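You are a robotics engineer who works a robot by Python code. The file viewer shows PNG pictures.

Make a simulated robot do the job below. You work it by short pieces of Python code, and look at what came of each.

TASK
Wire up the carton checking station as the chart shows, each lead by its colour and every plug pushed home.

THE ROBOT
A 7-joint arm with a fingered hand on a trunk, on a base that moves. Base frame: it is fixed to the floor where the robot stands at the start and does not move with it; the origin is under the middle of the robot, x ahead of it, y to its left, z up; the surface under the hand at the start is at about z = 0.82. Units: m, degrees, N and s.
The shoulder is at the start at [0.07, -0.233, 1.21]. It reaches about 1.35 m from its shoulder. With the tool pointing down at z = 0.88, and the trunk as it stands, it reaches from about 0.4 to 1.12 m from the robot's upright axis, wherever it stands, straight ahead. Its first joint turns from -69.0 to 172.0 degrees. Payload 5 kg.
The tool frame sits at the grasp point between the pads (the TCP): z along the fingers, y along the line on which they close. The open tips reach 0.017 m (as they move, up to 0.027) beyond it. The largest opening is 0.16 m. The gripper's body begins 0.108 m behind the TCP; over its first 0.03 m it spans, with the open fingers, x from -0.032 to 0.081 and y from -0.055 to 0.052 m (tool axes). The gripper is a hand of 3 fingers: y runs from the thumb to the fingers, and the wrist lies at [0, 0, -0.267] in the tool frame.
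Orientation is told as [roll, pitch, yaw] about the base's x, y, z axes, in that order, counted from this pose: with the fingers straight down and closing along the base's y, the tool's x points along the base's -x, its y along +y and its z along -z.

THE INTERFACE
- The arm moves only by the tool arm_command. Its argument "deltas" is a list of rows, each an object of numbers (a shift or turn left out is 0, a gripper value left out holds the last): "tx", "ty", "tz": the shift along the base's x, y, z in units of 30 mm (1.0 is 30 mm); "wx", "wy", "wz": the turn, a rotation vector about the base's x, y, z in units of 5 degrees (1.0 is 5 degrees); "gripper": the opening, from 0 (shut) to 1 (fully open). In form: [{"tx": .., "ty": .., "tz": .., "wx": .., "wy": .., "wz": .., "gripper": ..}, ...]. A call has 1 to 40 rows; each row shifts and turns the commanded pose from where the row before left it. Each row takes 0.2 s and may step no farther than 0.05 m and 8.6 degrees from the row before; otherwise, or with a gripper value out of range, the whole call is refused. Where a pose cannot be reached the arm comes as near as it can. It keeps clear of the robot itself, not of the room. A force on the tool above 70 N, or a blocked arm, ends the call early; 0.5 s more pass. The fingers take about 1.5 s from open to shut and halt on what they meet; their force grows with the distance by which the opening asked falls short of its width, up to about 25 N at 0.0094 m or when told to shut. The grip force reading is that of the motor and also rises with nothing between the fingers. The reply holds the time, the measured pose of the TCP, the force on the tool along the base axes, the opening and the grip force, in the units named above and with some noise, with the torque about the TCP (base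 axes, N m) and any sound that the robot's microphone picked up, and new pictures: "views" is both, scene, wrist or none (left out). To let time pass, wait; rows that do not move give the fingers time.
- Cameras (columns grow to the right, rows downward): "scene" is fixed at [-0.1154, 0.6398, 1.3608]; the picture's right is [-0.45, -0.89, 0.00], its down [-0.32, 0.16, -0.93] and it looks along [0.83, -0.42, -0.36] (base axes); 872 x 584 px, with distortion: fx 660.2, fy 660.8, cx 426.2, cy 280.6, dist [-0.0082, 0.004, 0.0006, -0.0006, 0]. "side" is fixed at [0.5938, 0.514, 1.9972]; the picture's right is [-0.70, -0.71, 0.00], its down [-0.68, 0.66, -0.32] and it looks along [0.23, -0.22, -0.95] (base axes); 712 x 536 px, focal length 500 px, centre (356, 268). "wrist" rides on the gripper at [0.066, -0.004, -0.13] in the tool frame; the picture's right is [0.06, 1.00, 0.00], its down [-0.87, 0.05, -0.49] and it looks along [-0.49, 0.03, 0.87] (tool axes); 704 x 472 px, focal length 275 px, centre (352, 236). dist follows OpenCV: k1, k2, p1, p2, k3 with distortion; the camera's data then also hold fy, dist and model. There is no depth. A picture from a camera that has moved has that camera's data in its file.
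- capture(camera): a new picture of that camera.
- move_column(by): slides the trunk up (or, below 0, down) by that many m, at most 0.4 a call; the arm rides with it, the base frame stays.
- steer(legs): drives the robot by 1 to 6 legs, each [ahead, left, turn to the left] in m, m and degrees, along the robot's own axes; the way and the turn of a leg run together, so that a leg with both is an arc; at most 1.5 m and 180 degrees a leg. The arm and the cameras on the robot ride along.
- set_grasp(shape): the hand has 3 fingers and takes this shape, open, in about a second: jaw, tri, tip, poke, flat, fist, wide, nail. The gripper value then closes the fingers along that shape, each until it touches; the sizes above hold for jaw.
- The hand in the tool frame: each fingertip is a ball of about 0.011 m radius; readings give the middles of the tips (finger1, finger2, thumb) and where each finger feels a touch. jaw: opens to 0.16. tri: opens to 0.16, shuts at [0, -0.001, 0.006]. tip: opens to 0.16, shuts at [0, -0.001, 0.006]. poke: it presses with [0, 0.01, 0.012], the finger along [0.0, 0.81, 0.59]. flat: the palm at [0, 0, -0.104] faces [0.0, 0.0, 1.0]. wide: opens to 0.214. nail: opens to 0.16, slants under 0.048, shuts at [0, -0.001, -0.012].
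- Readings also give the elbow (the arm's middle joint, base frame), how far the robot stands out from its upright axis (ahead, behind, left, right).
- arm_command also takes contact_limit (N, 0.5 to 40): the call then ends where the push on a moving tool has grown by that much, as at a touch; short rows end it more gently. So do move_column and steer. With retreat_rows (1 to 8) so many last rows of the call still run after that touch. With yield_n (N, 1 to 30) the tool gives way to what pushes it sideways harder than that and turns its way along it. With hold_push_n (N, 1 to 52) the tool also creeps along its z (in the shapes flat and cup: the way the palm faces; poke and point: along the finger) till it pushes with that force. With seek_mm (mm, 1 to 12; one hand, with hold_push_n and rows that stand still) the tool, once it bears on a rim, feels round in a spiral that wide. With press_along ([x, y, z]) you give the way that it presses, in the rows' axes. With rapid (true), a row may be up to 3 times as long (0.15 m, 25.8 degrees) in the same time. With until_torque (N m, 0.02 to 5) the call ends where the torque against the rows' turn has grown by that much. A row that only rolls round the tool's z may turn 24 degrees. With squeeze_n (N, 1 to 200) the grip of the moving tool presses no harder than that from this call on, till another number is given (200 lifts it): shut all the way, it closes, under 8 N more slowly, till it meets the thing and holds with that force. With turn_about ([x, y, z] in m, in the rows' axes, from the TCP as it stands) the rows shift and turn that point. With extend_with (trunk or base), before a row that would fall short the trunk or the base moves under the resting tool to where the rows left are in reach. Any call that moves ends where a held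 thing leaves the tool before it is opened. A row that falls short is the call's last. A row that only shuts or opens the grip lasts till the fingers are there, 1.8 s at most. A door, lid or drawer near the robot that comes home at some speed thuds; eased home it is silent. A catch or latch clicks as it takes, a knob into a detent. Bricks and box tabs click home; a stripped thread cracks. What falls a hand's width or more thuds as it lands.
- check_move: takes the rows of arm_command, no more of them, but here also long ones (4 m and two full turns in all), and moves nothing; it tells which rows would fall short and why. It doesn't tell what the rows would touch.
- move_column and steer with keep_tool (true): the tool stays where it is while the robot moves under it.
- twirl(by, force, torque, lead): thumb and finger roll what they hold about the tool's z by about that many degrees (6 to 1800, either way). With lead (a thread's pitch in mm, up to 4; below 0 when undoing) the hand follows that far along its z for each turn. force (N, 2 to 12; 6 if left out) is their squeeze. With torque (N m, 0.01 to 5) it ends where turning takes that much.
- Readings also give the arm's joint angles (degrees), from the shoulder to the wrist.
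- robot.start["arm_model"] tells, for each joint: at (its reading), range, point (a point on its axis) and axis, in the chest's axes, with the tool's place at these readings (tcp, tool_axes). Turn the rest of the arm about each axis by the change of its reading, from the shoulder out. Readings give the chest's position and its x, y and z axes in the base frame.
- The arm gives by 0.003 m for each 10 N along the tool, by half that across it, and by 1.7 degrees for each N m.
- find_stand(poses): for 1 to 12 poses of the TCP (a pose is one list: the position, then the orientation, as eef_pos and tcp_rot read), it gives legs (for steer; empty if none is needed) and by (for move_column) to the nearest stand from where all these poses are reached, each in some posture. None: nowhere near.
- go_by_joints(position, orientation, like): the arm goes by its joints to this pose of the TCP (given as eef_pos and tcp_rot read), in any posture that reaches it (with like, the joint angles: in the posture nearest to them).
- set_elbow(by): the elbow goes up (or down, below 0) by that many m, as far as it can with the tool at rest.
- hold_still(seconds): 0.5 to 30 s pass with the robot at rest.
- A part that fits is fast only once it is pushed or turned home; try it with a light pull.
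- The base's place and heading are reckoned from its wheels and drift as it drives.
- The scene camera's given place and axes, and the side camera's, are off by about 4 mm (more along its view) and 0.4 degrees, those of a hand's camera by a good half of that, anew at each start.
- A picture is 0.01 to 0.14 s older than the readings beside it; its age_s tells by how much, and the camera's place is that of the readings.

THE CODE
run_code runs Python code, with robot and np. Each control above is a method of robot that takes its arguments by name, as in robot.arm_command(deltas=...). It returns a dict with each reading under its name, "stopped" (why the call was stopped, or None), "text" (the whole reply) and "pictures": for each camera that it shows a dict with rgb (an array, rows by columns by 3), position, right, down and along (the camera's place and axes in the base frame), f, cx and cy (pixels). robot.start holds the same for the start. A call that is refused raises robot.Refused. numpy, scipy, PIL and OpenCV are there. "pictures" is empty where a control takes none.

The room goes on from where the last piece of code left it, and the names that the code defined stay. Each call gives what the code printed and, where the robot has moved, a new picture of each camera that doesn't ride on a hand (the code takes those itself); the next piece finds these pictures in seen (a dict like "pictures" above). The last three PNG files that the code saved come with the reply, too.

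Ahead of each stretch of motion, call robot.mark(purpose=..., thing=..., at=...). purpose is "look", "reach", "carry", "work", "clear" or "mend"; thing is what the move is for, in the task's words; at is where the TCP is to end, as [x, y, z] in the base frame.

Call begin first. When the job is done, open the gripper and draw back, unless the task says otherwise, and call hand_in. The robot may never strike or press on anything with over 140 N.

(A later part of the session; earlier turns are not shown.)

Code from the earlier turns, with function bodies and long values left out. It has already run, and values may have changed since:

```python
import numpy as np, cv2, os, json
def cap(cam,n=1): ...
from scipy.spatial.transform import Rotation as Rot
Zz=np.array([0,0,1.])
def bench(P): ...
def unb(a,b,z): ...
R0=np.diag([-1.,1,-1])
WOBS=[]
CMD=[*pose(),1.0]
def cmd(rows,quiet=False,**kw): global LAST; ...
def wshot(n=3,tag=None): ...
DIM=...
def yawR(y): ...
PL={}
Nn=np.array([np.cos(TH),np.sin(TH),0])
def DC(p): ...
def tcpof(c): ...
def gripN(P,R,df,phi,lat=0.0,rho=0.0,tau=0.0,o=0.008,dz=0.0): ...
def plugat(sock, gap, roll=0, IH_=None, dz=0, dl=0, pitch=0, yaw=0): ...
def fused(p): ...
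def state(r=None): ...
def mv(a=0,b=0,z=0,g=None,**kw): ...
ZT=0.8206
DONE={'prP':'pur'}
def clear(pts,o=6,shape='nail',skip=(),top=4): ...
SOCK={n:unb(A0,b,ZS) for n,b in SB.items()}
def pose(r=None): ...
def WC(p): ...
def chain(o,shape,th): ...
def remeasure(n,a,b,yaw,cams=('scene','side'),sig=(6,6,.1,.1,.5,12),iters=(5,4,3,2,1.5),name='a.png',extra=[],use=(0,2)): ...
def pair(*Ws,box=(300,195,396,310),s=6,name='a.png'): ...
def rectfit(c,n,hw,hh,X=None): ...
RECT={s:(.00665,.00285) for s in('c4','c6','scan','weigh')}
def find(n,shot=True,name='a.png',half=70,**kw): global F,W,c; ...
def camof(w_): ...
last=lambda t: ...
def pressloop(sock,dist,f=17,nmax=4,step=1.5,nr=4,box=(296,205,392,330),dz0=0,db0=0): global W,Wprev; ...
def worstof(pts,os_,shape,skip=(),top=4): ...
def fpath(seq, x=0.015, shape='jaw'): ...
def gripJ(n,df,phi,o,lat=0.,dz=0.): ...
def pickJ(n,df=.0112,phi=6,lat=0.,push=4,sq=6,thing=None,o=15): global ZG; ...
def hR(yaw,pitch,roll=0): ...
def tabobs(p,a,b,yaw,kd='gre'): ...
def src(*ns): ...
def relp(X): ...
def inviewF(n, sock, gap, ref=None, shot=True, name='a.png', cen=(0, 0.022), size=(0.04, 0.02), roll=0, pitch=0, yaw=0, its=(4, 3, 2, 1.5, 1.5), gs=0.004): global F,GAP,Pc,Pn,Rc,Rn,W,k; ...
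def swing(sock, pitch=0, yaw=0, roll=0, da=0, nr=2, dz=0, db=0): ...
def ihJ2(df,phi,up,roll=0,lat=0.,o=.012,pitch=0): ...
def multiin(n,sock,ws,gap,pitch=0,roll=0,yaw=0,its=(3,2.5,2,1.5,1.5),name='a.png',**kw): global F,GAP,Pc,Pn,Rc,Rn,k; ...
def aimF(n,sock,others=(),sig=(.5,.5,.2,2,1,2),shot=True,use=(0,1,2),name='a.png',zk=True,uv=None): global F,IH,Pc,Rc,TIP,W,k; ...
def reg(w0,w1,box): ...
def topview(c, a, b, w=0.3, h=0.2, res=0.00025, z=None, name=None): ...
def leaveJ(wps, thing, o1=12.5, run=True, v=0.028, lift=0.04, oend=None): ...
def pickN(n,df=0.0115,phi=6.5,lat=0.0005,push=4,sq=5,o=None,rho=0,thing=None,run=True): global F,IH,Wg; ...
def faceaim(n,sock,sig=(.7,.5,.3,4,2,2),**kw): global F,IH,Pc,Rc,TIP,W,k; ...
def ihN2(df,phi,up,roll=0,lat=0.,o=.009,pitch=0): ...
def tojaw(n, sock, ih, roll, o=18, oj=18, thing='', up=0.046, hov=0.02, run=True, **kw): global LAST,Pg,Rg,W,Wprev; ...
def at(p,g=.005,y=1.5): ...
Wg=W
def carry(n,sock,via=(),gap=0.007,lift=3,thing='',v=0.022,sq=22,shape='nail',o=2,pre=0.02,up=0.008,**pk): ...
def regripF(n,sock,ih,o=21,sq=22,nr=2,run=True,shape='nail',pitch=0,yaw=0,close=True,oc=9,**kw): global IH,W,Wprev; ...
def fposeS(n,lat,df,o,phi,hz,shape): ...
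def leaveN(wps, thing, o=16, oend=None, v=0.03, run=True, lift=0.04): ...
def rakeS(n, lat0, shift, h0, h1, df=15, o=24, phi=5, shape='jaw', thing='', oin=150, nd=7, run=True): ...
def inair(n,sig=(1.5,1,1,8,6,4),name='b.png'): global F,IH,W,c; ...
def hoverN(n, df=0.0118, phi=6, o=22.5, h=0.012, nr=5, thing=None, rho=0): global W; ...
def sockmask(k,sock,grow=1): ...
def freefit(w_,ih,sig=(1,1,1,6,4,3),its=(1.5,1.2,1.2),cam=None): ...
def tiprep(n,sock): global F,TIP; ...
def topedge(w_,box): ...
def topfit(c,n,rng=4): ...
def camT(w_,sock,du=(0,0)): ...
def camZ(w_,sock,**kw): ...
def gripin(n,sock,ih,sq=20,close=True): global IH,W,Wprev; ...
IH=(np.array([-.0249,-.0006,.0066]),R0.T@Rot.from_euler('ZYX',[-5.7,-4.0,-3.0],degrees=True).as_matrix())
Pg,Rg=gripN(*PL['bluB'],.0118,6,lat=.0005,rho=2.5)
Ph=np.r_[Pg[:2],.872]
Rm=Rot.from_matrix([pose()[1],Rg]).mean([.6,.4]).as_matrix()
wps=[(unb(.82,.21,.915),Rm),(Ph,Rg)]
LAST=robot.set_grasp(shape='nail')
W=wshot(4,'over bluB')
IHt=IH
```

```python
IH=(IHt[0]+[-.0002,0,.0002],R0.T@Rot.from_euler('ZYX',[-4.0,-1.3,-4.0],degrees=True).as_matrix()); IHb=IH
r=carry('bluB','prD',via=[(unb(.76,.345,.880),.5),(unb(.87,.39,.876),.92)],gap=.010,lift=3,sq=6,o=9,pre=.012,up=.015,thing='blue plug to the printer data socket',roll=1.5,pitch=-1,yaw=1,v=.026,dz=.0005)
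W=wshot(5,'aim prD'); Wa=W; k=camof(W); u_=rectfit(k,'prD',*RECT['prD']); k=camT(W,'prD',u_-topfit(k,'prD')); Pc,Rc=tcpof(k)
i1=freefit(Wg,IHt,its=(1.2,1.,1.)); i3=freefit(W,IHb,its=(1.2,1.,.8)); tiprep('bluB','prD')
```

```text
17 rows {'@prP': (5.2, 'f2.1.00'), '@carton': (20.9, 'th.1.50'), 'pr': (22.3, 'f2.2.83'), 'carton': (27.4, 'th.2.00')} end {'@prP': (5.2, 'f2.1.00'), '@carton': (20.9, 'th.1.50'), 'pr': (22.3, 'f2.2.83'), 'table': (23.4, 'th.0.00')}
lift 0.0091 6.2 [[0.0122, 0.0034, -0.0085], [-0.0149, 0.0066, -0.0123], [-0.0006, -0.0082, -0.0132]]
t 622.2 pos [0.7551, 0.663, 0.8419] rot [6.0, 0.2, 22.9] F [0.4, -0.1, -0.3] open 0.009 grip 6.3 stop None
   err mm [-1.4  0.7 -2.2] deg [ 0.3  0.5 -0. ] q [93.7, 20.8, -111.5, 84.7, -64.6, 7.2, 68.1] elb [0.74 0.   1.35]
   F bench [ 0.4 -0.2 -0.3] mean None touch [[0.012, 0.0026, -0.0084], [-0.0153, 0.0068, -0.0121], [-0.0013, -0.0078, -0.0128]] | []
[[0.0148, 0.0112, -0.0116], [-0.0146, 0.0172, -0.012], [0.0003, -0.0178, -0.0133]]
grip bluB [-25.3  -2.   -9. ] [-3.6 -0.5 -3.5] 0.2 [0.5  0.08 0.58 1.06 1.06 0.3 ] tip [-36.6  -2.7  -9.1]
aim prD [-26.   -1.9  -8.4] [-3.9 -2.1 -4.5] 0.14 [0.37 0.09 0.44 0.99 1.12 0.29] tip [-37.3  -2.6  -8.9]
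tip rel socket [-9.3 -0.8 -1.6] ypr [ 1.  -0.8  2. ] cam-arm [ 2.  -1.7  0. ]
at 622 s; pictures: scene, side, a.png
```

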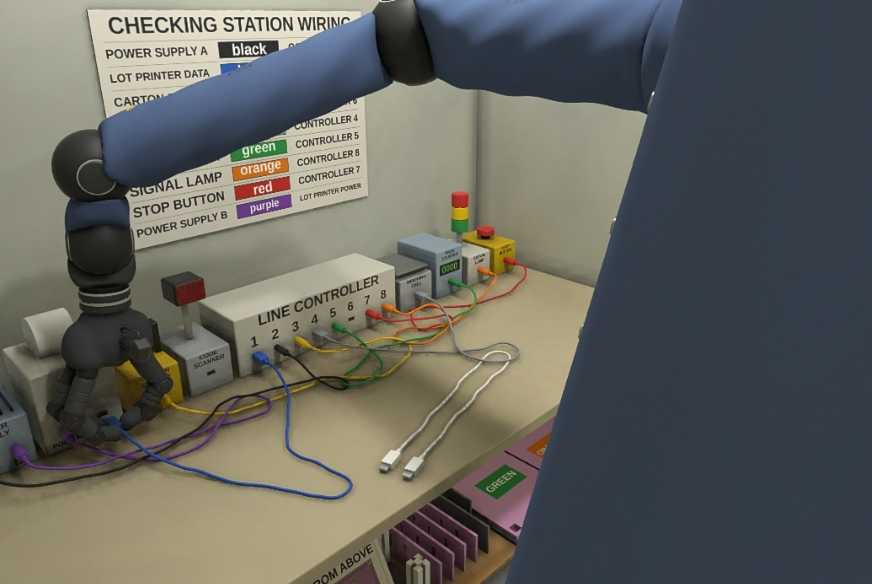

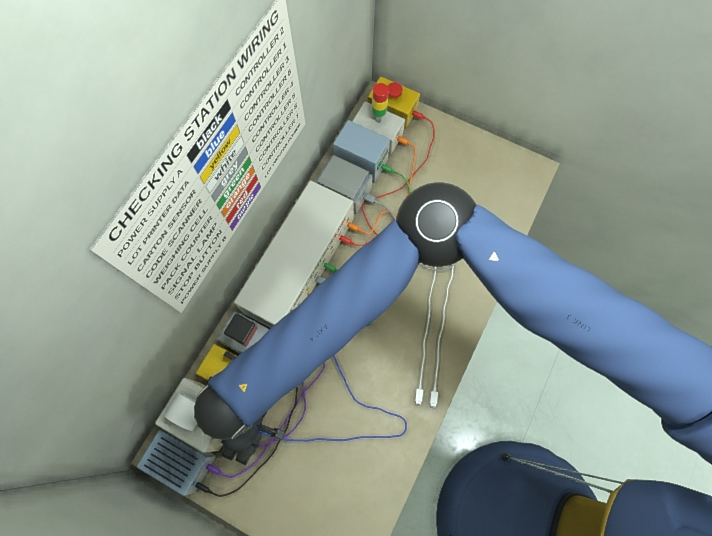

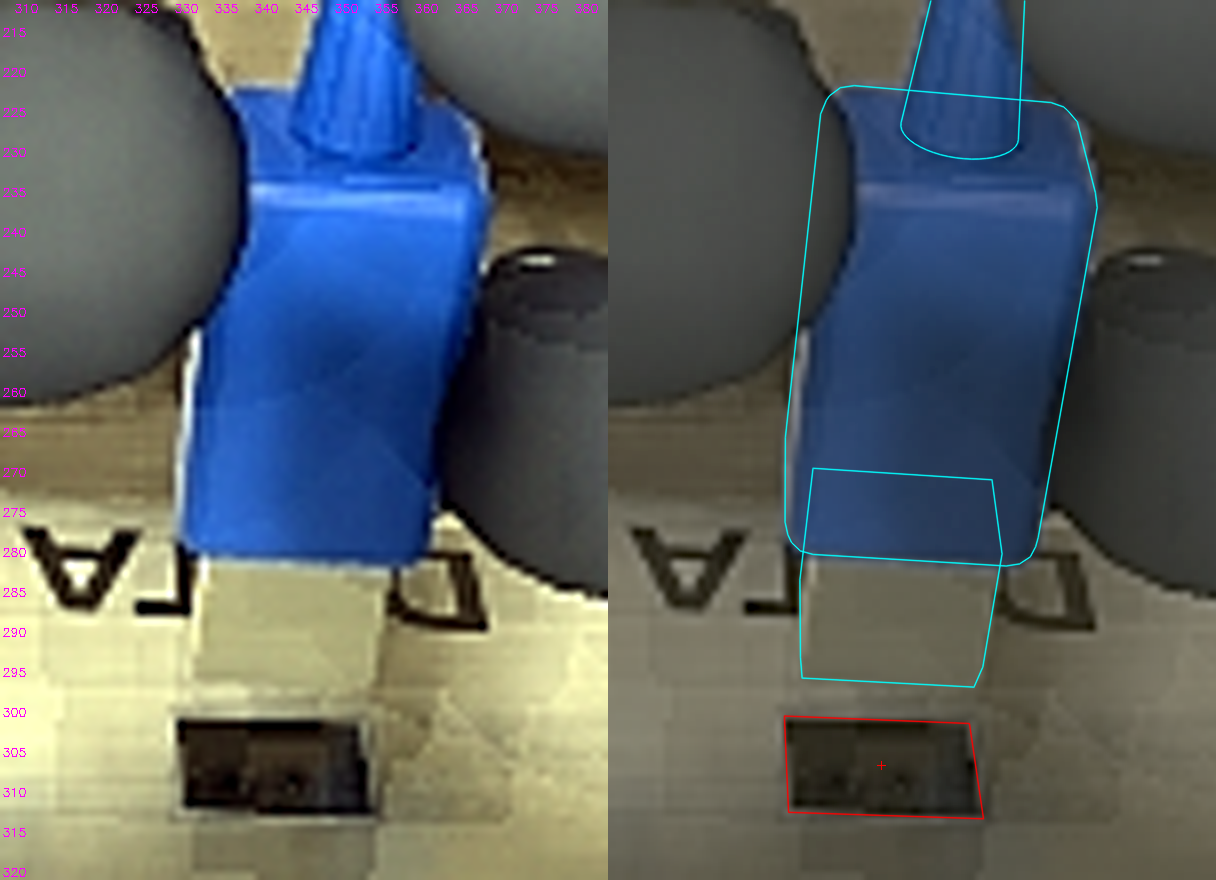

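```python
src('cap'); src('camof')
print('LAST',bench(pose()[0]).round(4),'cam data',bench(tcpof(WC(W))[0]).round(4),'CMD',bench(CMD[0]).round(4))
rr=robot.capture(camera='wrist'); print([k_ for k_ in rr if k_!='pictures']); print(rr['text'][:300])
for w_ in WOBS[-16:]: print(w_['tag'],(bench(tcpof(WC(w_))[0]-pose(w_['r'])[0])*1000).round(1))
```

```text
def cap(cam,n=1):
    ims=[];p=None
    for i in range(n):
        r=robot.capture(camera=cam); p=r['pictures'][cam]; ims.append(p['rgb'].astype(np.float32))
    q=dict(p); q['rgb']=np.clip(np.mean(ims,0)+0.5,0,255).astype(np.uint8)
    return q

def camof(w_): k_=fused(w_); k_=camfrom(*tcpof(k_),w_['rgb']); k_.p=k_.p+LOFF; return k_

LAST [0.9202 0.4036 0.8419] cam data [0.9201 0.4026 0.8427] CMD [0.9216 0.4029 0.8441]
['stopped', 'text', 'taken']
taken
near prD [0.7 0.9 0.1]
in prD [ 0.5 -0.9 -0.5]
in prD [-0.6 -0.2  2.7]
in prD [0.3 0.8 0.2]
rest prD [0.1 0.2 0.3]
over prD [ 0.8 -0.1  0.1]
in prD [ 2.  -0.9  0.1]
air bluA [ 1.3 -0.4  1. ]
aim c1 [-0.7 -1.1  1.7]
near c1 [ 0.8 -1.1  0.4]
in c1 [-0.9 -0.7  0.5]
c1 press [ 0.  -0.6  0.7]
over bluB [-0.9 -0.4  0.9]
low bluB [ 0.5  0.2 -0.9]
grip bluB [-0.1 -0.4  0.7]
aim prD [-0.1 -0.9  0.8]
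at 622 s; pictures: none, as the robot has not moved
```

```python
X=[]
for i in range(24):
    p=robot.capture(camera='wrist')['pictures']['wrist']; X.append(bench(tcpof(WC(p))[0]))
X=np.array(X); print(X.mean(0).round(4),(X.std(0)*1000).round(2)); print((X[:6]*1000).round(1))
```

```text
[0.9201 0.4026 0.8427] [0. 0. 0.]
[[920.1 402.6 842.7]
 [920.1 402.6 842.7]
 [920.1 402.6 842.7]
 [920.1 402.6 842.7]
 [920.1 402.6 842.7]
 [920.1 402.6 842.7]]
at 622 s; pictures: none, as the robot has not moved
```

```python
def camT(w_,sock,du=(0,0),z=None):
    k_=camof(w_); u=topfit(k_,sock)+du; k_.p=k_.p+(SOCK[sock]-k_.onplane(u,SOCK[sock],Nn))
    z=z or tcpof(fused(w_))[0][2]; v=SOCK[sock]-k_.p; e=z-tcpof(k_)[0][2]; k_.p=k_.p+v*e/v[2]; return k_
k=camT(W,'prD',(0,.2),z=.8429); Pc,Rc=tcpof(k); tiprep('bluB','prD')
for y_ in (1,2.5): print(y_,clear([plugat('prD',0,roll=1.8,pitch=-1,yaw=y_)],o=9))
r=cmd(nudgeF('bluB','prD',.003,roll=1.8,pitch=-1,yaw=1.5,dz=.0002)); state(); print(r['ft_torque'])
W=wshot(5,'near prD'); k=camT(W,'prD',(0,.2)); Pc,Rc=tcpof(k); print(Pc[2],pose()[0][2],tcpof(WC(W))[0][2],CMD[0][2]); tiprep('bluB','prD')
```

```text
tip rel socket [-10.4  -1.2  -0.6] ypr [ 1.  -0.8  2. ] cam-arm [ 1. -2.  1.]
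1 {'pr': (1.1, 'f2.2.67'), '@prP': (2.3, 'f2.1.00'), 'carton': (6.1, 'th.2.00'), '@carton': (16.8, 'th.1.50')}
2.5 {'pr': (2.1, 'f2.2.67'), '@prP': (2.5, 'f2.1.00'), 'carton': (4.3, 'th.2.00'), '@carton': (16.4, 'th.1.50')}
t 623.0 pos [0.7633, 0.6655, 0.8422] rot [5.8, -0.2, 23.4] F [0.3, -0.2, 0.2] open 0.009 grip 6.5 stop None
   err mm [ 0.2  1.1 -1.4] deg [ 0.  -0.1 -0. ] q [94.5, 20.1, -112.7, 83.8, -64.0, 8.1, 67.4] elb [0.74 0.01 1.35]
   F bench [ 0.2 -0.3  0.2] mean None touch [[0.0127, 0.0035, -0.0098], [-0.0152, 0.007, -0.0118], [-0.0011, -0.0086, -0.013]] | []
[0.0, 0.03, 0.0]
0.8431683018036741 0.8422 0.8441366036073483 0.8436090819358032
tip rel socket [-2.3  0.2 -0.2] ypr [ 1.6 -1.1  1.7] cam-arm [ 0.5 -0.9  1. ]
at 623 s; pictures: scene, side, a.png
```

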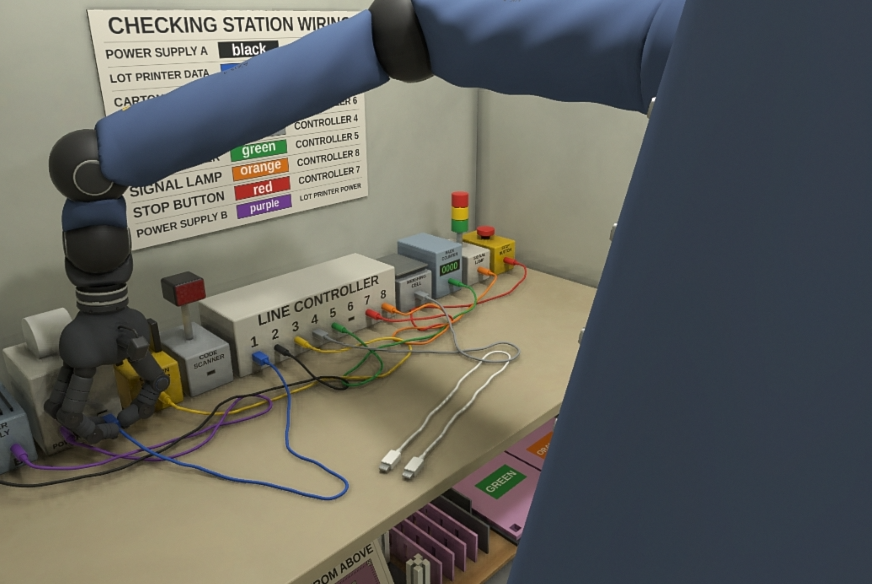

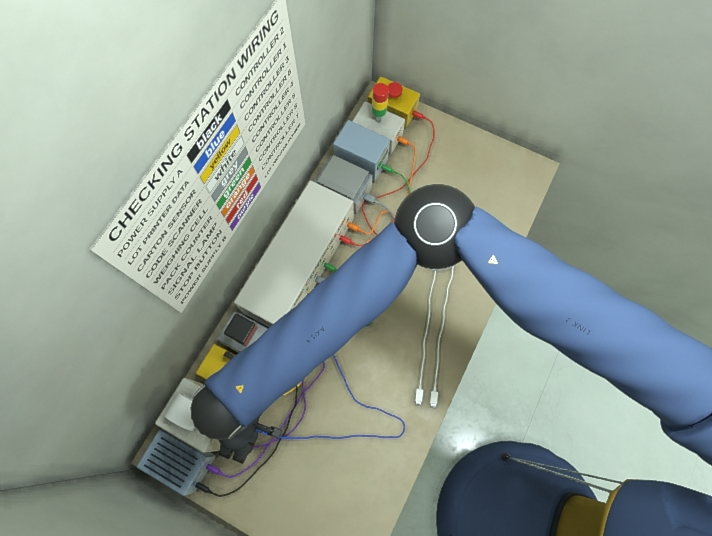

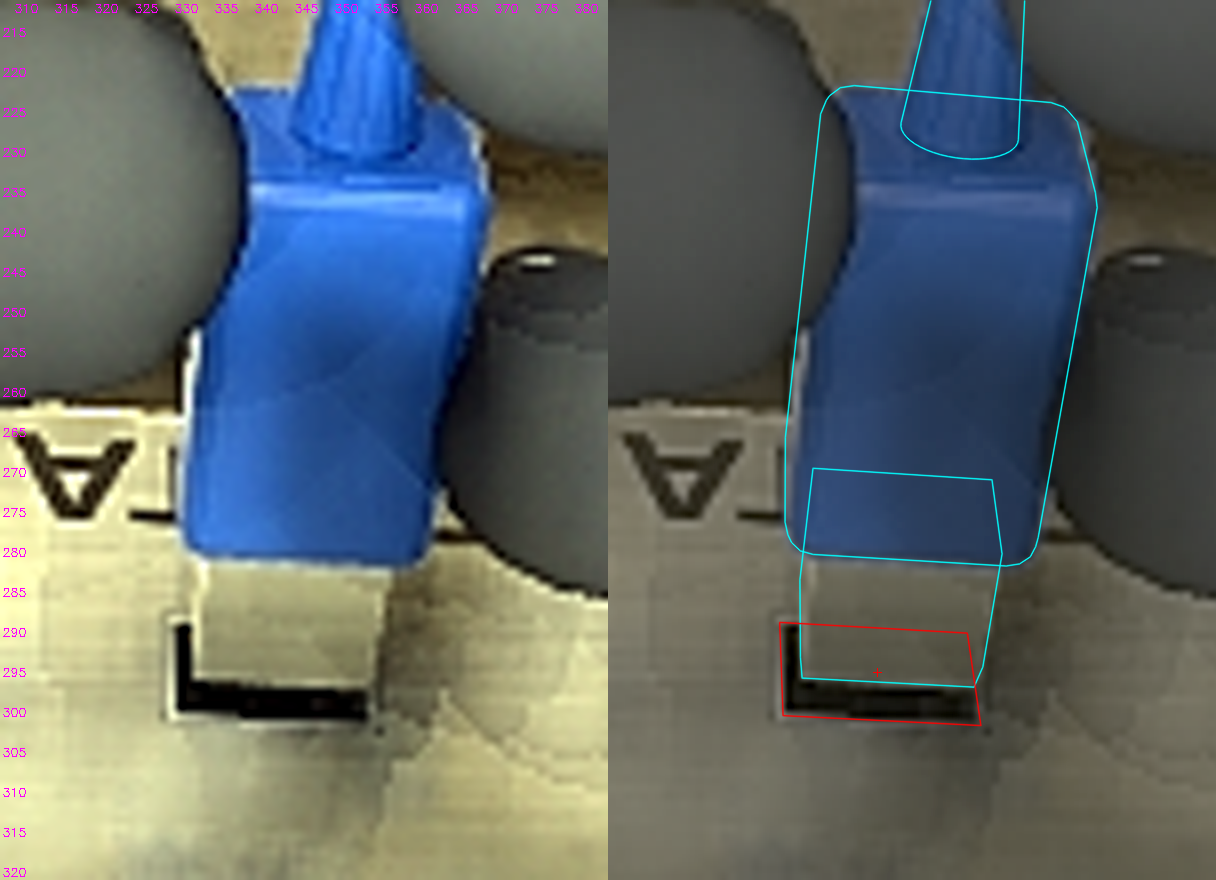

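```python
robot.mark(purpose='work',thing='blue plug into the printer data socket',at=plugat('prD',0,roll=1.8,pitch=-1,yaw=1.5)[0].tolist())
CMD[0],CMD[1]=pose(); Wprev=W
r=cmd([mv(.9,-.35,.3)]+[mv(1.1)]*5,contact_limit=3.5); state(); print(r['ft_torque'])
W=wshot(4,'in prD'); pair(Wprev,W,box=(306,205,392,320))
```

```text
t 624.7 pos [0.7667, 0.6667, 0.8429] rot [5.7, -0.4, 23.4] F [-2.0, -0.2, 0.1] open 0.009 grip 6.3 stop stopped in row 6: the force on the tool changed by as much as was asked; the commanded pose now lies on the row's line, as far along as the tool got
   err mm [-2.8  0.5  0.4] deg [-0.  -0.2 -0. ] q [94.4, 20.0, -112.7, 83.2, -64.0, 8.1, 67.0] elb [0.74 0.01 1.35]
   F bench [-2.   0.4  0.1] mean None touch [[0.0113, 0.0034, -0.0088], [-0.0154, 0.0063, -0.0122], [-0.0012, -0.0085, -0.0126]] | []
[0.05, -0.04, 0.03]
at 625 s; pictures: scene, side, a.png
```

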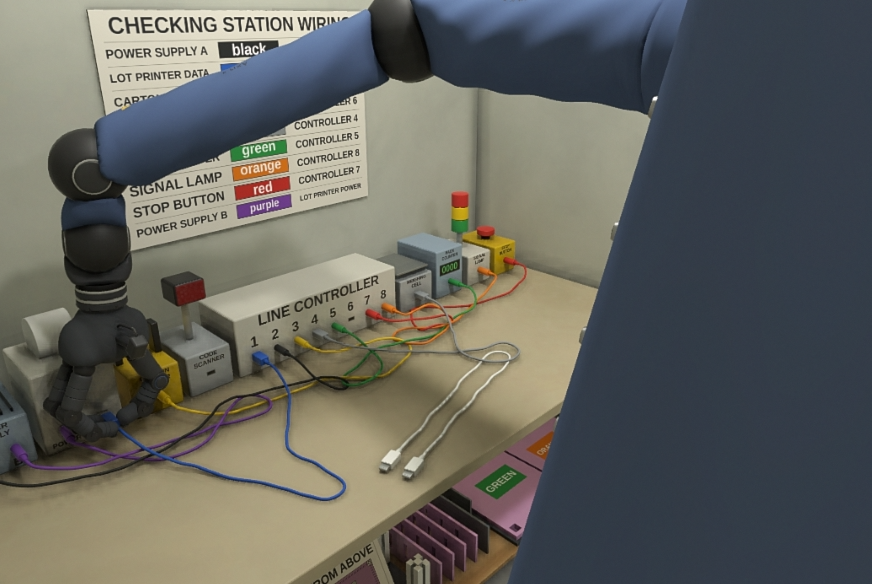

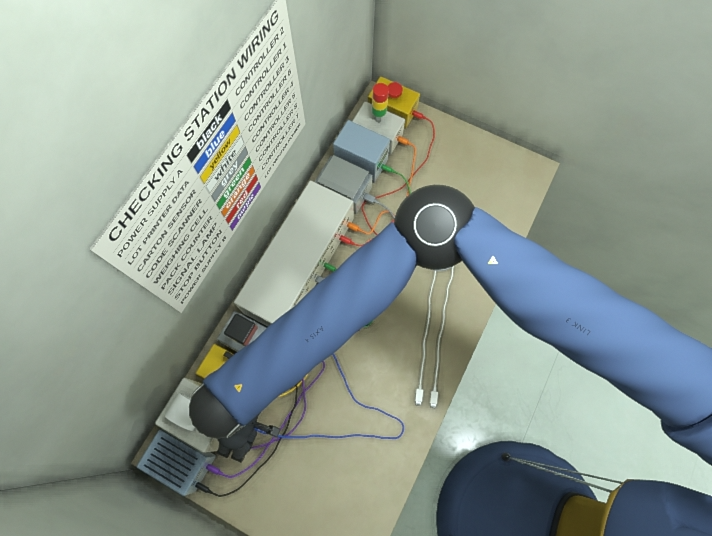

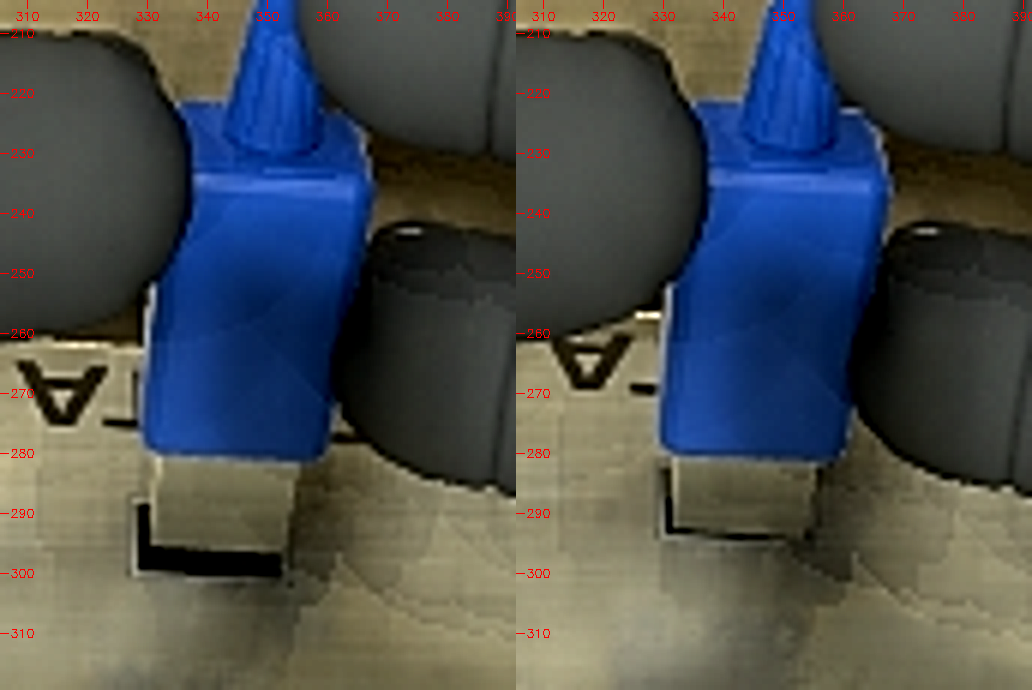

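```python
r=cmd([{},{}],squeeze_n=22,quiet=True); print(r['finger_force'],r.get('touch'))
s=pressloop('prD',9.8,f=16,nr=4,nmax=1,box=(306,205,392,320)); print(LAST['ft_torque'])
multiin('bluB','prD',[W],.004,its=(2,1.5,1.2,1.2),name='b.png') if not s else None
```

```text
21.8 [[0.0122, 0.0026, -0.0092], [-0.0154, 0.0067, -0.0118], [-0.0031, -0.0075, -0.0094]]
0 moved [5.1 0.1 0.3] F [-16.4  -2.7   2.4] 0.0068 21.5 None 
   F bench [-16.4  -2.7   2.4] mean None touch [[0.0133, 0.003, -0.0092], [-0.0148, 0.0067, -0.0117], [-0.0039, -0.008, -0.0077]] | []
[-0.01, -0.17, -0.13]
gap 5.6(0.5) yaw 2.4(0.6) pitch -0.9(2.8) roll 0.6(1.2) off -0.1 0.1 cam-arm [[0.7, -1.3, -0.2]]
   balls [[-40.9, 9.1, 4.8], [-10.5, 15.2, 5.1], [-24.8, -17.5, 4.2]] touch [[-38.7, 2.2, 1.5], [-10.9, 7.2, 4.0], [-21.0, -7.7, -1.1]]
at 627 s; pictures: scene, side, a.png, b.png
```

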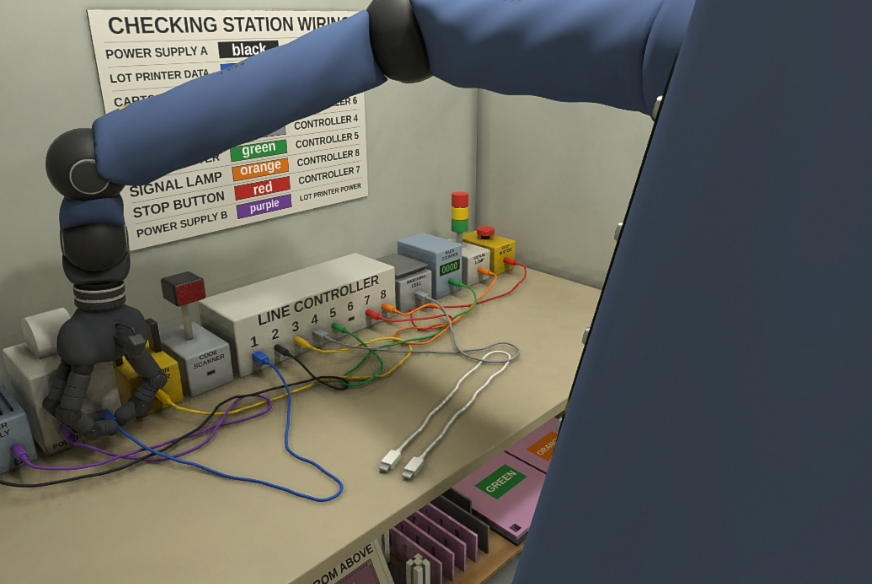

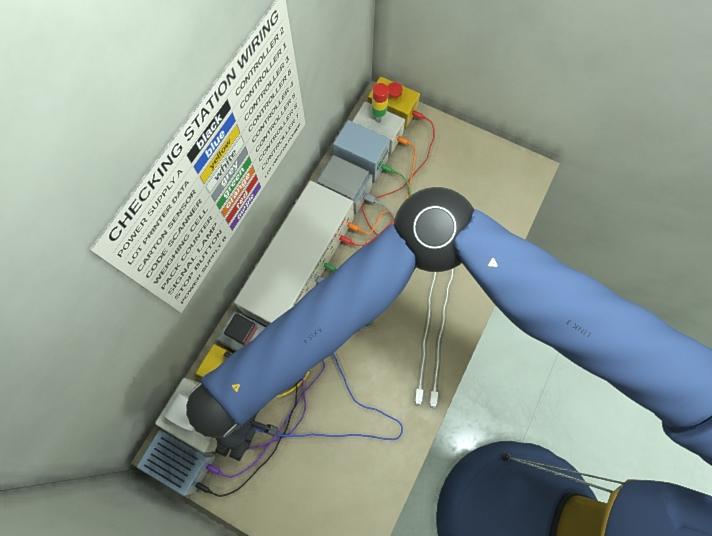

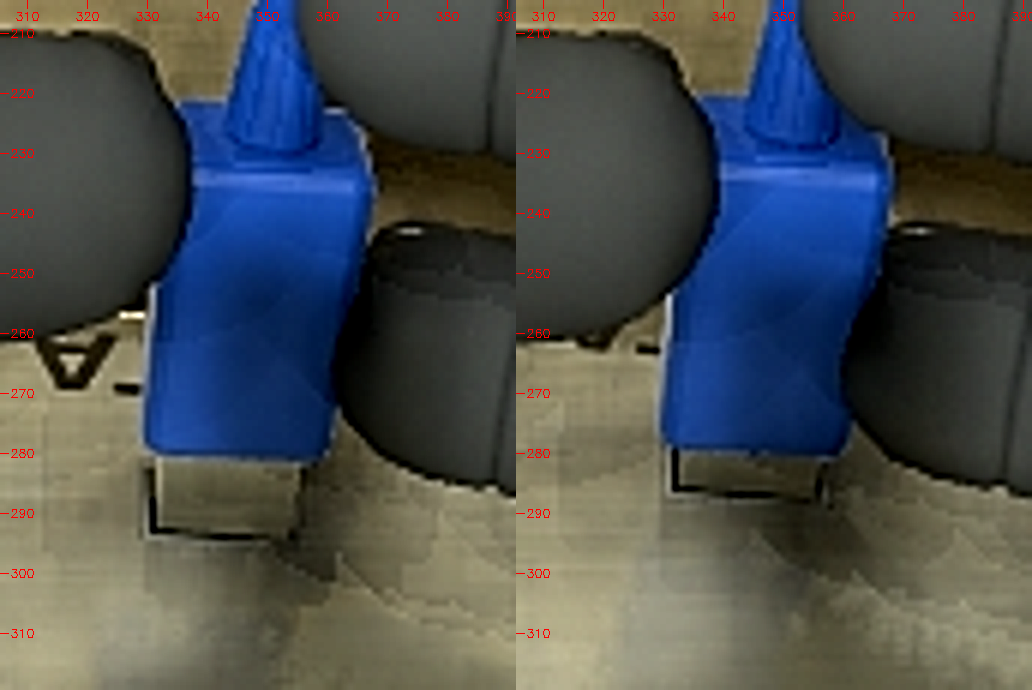

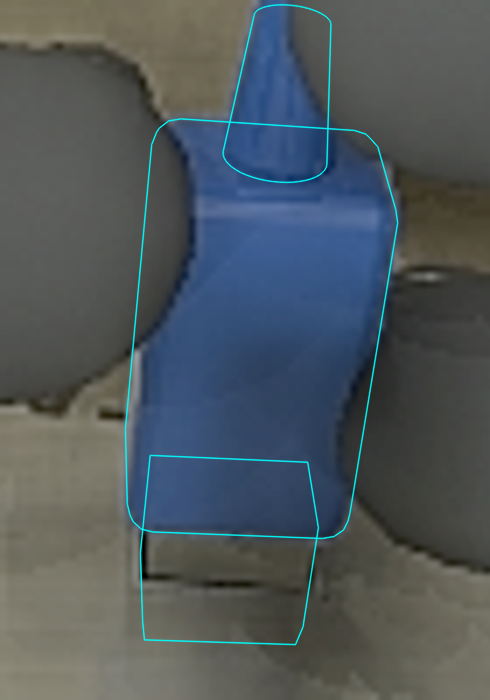

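```python
s=pressloop('prD',5.6,f=18,nr=4,nmax=3,box=(306,205,392,320)); print(LAST['ft_torque'])
```

```text
0 moved [ 5.2 -0.6  0.2] F [-14.2   0.2   0.6] 0.006 22.2 None SNAP
   F bench [-14.2   0.2   0.6] mean [-13.47, -5.97, 0.96] touch [[0.0133, 0.0021, -0.0096], [-0.0149, 0.0077, -0.0115], [-0.003, -0.0072, -0.0084]] | ['heard: snap']
[0.04, -0.12, -0.09]
at 628 s; pictures: scene, side, a.png
```

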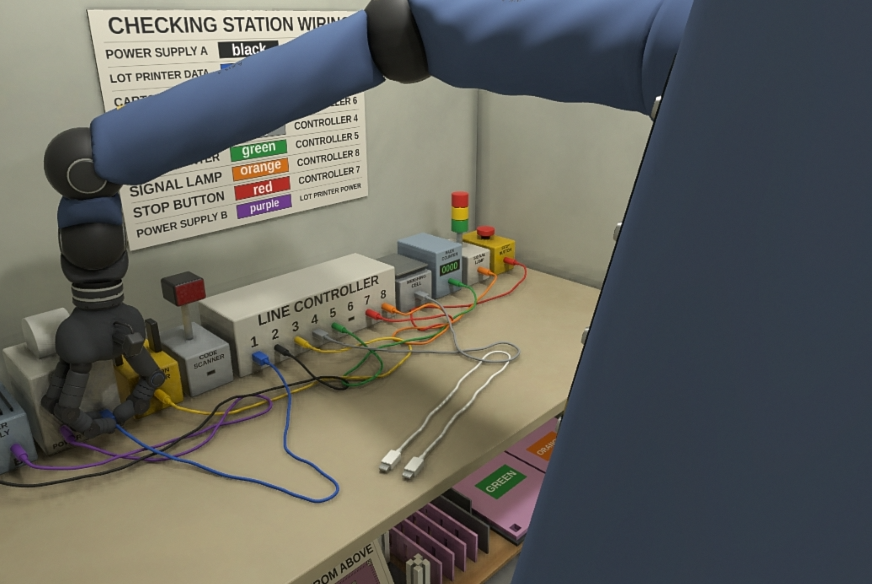

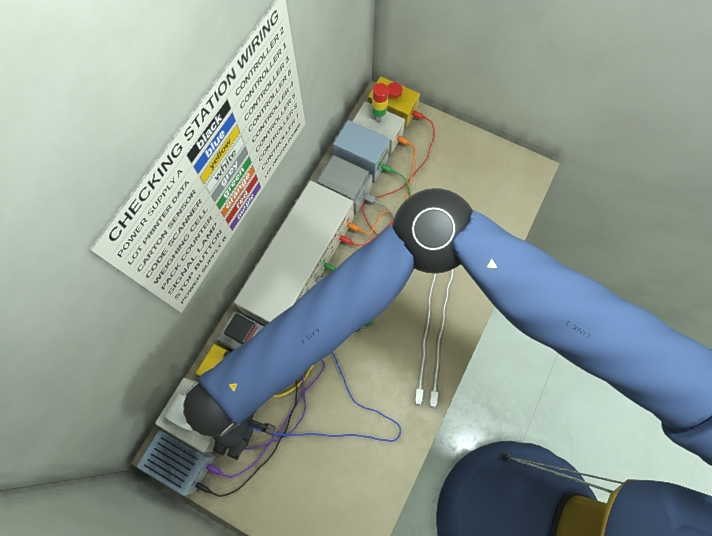

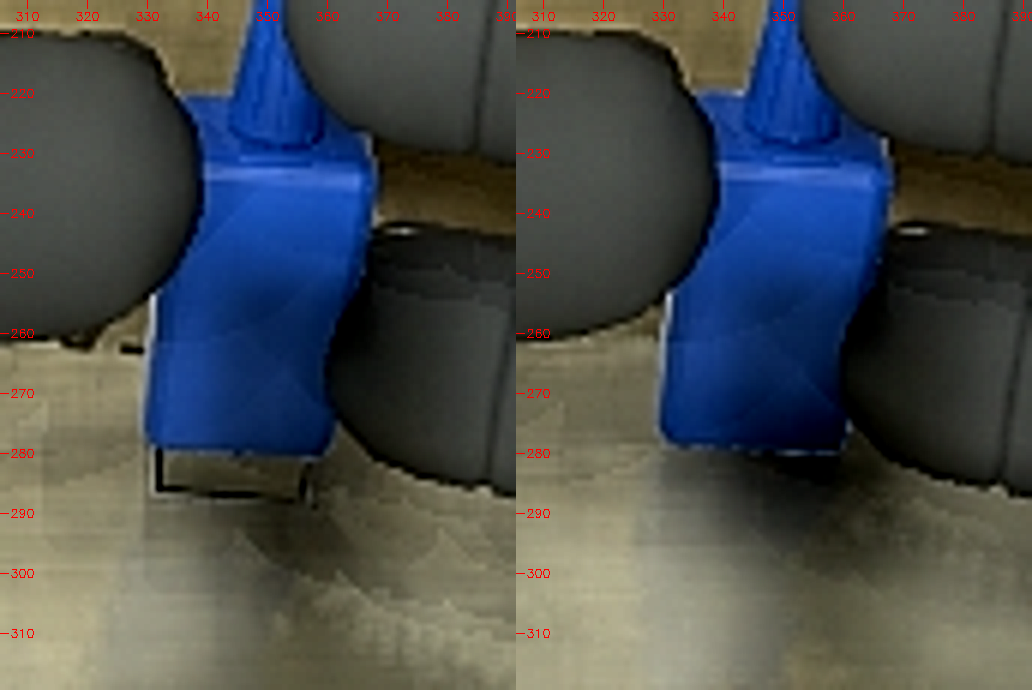

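```python
DONE['prD']='blu'
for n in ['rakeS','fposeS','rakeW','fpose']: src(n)
remeasure('whiA',.627,.178,108,iters=(3,2,1.5),name='a.png'); remeasure('whiB',.595,.167,107,iters=(3,2,1.5),name=None)
topview(DC(cap('side',6)),.76,.06,.6,.44,.0006,name='b.png'); print(DIM['whi'],RECT)
```

```text
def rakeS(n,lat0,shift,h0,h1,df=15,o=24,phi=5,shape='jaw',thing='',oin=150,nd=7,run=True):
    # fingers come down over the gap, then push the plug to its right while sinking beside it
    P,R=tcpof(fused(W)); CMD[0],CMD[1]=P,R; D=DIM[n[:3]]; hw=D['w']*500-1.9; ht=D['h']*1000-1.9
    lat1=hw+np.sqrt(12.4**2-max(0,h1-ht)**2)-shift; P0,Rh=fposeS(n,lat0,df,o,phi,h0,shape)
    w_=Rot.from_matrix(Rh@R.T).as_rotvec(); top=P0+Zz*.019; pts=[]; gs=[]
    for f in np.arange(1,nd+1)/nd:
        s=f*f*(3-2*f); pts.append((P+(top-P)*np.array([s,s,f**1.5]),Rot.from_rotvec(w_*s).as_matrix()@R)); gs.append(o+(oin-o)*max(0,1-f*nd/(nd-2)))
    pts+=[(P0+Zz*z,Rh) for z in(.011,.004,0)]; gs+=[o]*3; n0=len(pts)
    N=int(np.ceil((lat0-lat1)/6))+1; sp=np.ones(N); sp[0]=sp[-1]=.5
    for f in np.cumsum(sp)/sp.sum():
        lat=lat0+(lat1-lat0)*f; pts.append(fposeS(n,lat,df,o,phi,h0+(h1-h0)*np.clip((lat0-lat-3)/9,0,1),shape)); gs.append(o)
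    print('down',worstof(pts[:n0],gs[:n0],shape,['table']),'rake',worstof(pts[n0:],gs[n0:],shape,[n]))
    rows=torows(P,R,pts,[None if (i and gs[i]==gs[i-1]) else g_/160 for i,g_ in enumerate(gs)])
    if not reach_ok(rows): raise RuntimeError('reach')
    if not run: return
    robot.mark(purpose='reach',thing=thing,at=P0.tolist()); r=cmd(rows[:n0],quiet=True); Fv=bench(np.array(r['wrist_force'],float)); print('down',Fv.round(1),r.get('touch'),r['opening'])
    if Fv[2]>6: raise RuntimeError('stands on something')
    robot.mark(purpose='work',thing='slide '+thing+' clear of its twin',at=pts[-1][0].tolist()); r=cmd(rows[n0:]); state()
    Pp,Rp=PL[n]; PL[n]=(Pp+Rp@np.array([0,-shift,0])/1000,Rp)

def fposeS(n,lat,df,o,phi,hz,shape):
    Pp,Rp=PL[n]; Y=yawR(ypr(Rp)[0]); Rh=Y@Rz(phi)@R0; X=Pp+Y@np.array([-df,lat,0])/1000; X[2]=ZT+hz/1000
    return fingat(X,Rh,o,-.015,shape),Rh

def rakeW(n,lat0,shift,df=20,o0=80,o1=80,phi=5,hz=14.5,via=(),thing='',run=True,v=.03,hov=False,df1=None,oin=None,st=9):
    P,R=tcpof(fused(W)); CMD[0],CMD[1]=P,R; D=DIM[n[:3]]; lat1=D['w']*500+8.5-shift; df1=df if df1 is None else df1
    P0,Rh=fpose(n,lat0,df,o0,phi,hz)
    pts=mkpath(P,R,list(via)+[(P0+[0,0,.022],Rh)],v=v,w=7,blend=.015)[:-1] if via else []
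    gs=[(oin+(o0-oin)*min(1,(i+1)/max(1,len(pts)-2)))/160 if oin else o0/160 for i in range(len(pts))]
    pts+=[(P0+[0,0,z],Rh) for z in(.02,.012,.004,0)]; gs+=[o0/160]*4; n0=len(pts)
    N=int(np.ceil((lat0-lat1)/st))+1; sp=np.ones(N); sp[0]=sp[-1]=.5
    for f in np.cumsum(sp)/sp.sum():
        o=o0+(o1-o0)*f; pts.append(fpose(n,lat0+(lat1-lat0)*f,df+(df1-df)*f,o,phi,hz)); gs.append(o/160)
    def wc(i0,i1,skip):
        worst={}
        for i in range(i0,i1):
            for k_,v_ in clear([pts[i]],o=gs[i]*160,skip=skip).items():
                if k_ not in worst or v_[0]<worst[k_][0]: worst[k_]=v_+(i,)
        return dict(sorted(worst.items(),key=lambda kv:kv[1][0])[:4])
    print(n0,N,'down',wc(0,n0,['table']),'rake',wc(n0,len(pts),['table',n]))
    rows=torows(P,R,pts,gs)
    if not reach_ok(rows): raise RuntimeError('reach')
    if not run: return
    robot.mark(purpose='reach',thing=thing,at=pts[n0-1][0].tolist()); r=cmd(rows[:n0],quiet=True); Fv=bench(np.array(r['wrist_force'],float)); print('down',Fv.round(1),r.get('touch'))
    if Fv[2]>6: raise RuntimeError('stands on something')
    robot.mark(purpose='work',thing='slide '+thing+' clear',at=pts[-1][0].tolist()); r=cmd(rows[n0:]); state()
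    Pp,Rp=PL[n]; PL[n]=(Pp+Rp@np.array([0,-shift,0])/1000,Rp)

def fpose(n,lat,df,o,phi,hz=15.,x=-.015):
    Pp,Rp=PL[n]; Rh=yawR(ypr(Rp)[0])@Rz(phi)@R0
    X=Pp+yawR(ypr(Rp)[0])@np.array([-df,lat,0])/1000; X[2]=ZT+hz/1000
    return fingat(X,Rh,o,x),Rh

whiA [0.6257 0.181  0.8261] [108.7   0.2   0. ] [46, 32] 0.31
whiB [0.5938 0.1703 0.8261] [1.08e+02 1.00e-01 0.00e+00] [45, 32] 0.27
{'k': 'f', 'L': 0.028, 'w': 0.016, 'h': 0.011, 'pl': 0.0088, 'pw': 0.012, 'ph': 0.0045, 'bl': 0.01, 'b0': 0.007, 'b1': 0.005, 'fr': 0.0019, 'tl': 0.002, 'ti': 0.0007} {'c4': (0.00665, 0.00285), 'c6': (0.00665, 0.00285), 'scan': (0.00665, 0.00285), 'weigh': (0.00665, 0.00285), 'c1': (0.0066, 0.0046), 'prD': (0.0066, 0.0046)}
at 628 s; pictures: a.png, b.png
```

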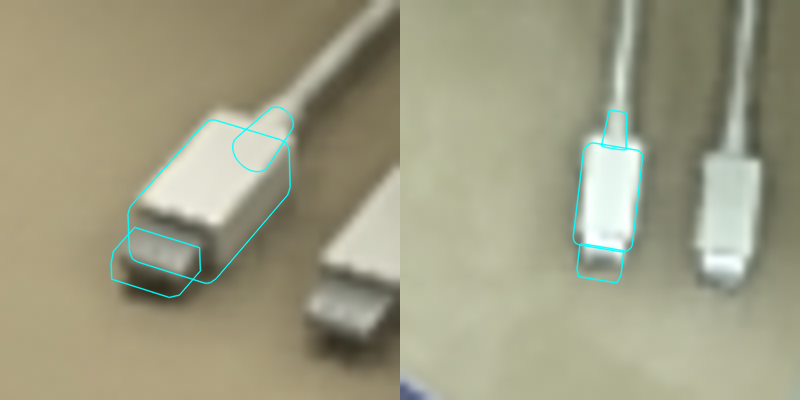

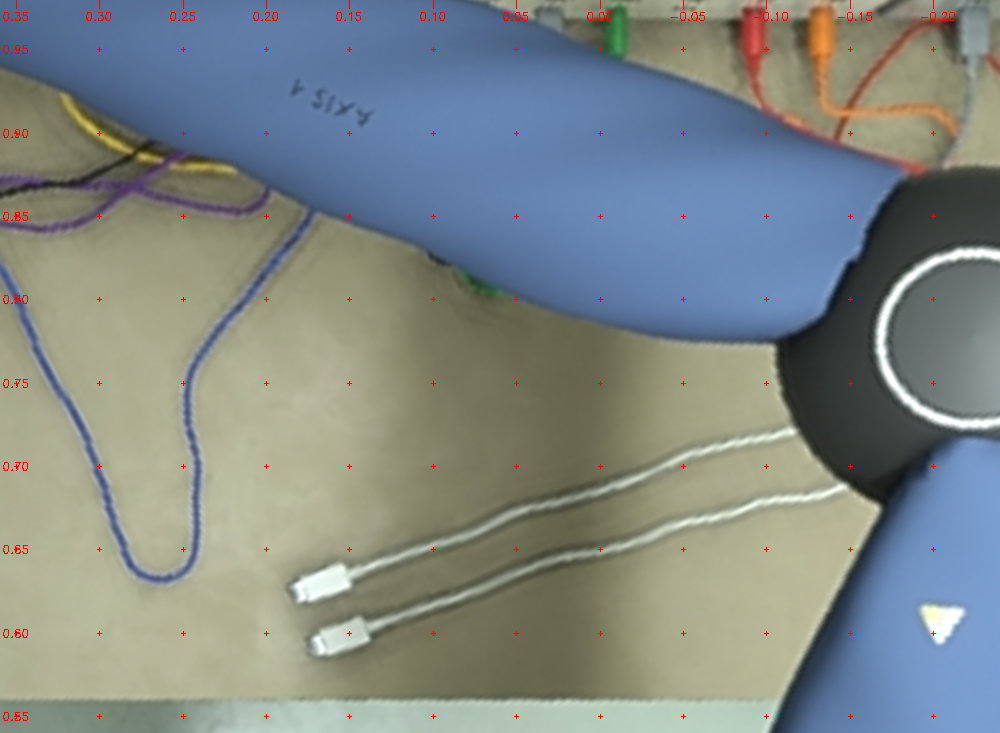

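```python
PL['whiA']=(unb(.6268,.1778,ZT+.0055),yawR(108)); PL['whiB']=(unb(.595,.167,ZT+.0055),yawR(107.3))
for o in (40,48,53,60,70): print(o,np.round(chain(o,'nail',0),1).tolist()[:2],np.round(chain(o,'nail',1),1).tolist()[:2])
Pp,Rp=PL['whiA']
for sh in (20,24,28,32):
    PLs=(Pp+Rp@np.array([0,-sh,0])/1000,yawR(103)); print(sh,clear([gripN(*PLs,.0118,6)],o=22.5,skip=['whiA','table'],top=1))
for o in (24,40,53,70): print(o,[clear([fposeS('whiA',16.7,15,o,5,h,'nail')],o=o,top=2) for h in (16,)])
P0,Rh=fposeS('whiA',16.7,15,53,5,16,'nail'); Ph=P0+Zz*.028
Rm=Rot.from_matrix([pose()[1],Rh]).mean([.6,.4]).as_matrix()
wps=[(unb(.82,.31,.905),Rm),(Ph,Rh)]
leaveN(wps,'white plug for controller port 6',o=18,oend=53,run=False); print(bench(Ph))
```

```text
40 [[31.0, -10.0, 10.5], [55.2, -21.8, 11.0]] [[-32.0, -11.2, 11.5], [-54.2, -22.5, 12.3]]
48 [[35.0, -7.8, 10.5], [58.1, -21.6, 11.0]] [[-36.0, -8.8, 11.5], [-56.6, -22.8, 12.3]]
53 [[37.5, -6.4, 10.5], [59.8, -21.4, 11.0]] [[-38.5, -7.4, 11.5], [-58.0, -22.8, 12.3]]
60 [[41.0, -3.4, 10.5], [61.2, -21.2, 11.0]] [[-42.0, -4.4, 11.5], [-58.7, -22.8, 12.3]]
70 [[46.0, 1.8, 10.5], [61.4, -20.2, 11.0]] [[-47.0, 0.8, 11.5], [-57.7, -21.7, 12.3]]
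20 {'whiB': (-4.7, 'f2.0.83')}
24 {'whiB': (-3.2, 'f2.1.00')}
28 {'whiB': (-1.9, 'f2.1.00')}
32 {'whiB': (0.7, 'f2.1.00')}
24 [{'whiB': (-2.5, 'f2.0.33'), 'whiA': (-0.5, 'f2.0.00')}]
40 [{'whiB': (-2.0, 'f2.0.17'), 'whiA': (-0.5, 'f2.0.00')}]
53 [{'whiB': (-1.3, 'f2.0.17'), 'whiA': (-0.5, 'f2.0.00')}]
70 [{'whiA': (-0.5, 'f2.0.00'), 'whiB': (-0.2, 'f2.0.00')}]
19 rows {'@prD': (3.8, 'f2.0.00', 0), 'pr': (5.4, 'f2.2.50', 0), 'carton': (9.5, 'th.1.83', 0), '@prP': (10.2, 'f2.0.83', 0)}
[0.65593251 0.15921841 0.85825   ]
at 628 s; pictures: scene, side
```

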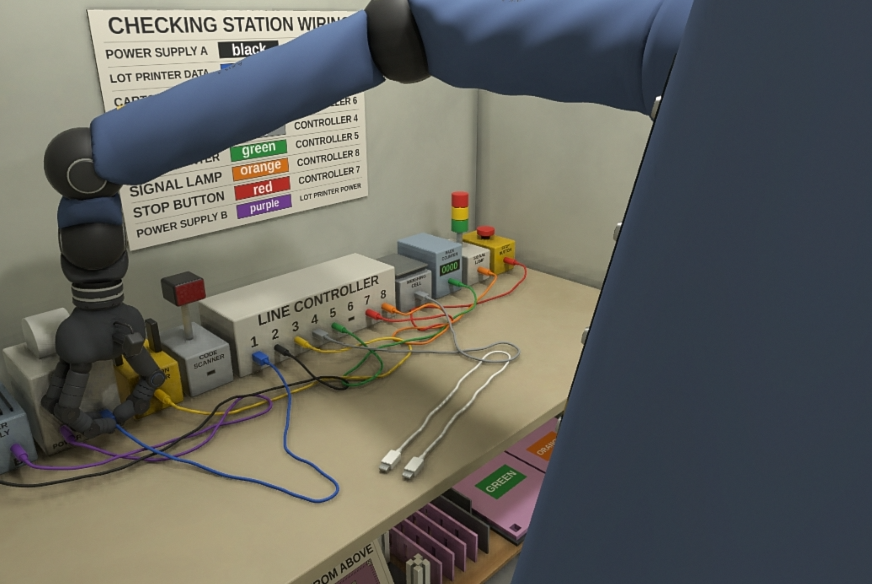

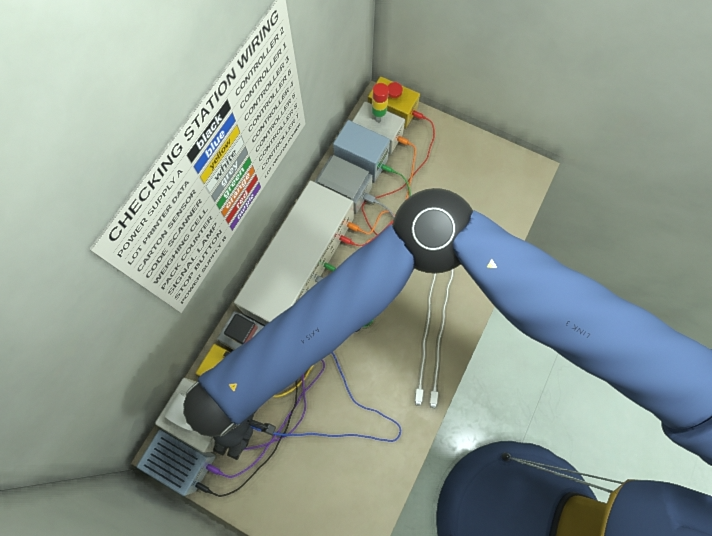

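```python
P0,Rh=fposeS('whiA',16.7,15,70,5,16,'nail'); Ph=P0+Zz*.022
wps=[(unb(.82,.31,.905),Rm),(Ph,Rh)]
r=leaveN(wps,'white plug for controller port 6',o=18,oend=70); state()
W=wshot(4,'over whi'); find('whiA',shot=False,rx=5,ry=5,ryaw=6,st=.7,sy=2); find('whiB',shot=False,name='b.png',rx=5,ry=5,ryaw=6,st=.7,sy=2)
```

```text
19 rows {'@prD': (3.8, 'f2.0.00', 0), 'pr': (5.4, 'f2.2.50', 0), 'carton': (9.5, 'th.1.83', 0), '@prP': (10.2, 'f2.0.83', 0)}
   F bench [ 0.   0.1 -1.2] mean None touch None | []
0.019
t 633.5 pos [0.5862, 0.3552, 0.8613] rot [-0.3, 0.2, 130.7] F [0.0, 0.4, 0.3] open 0.0701 grip 0.0 stop None
   err mm [ 4.9 -0.4  0.9] deg [ 0.  -0.4 -0.1] q [104.6, 44.5, -124.9, 129.8, -64.7, -7.7, -24.1] elb [ 0.65 -0.22  1.41]
   F bench [0.1 0.4 0.3] mean None touch None | []
whiA [0.6249 0.1797 0.8261] ypr [108.7   0.   -0. ] med 0.2 [136] tips [[-48.1, 12.2, 29.5], [-17.7, 15.4, 29.9], [-26.7, -78.4, 31.4]]
whiB [0.5974 0.1691 0.8261] ypr [108.2   0.   -0. ] med 0.28 [10] tips [[-46.6, -17.7, 29.6], [-16.3, -14.3, 29.9], [-24.4, -108.1, 31.5]]
at 634 s; pictures: scene, side, a.png, b.png
```

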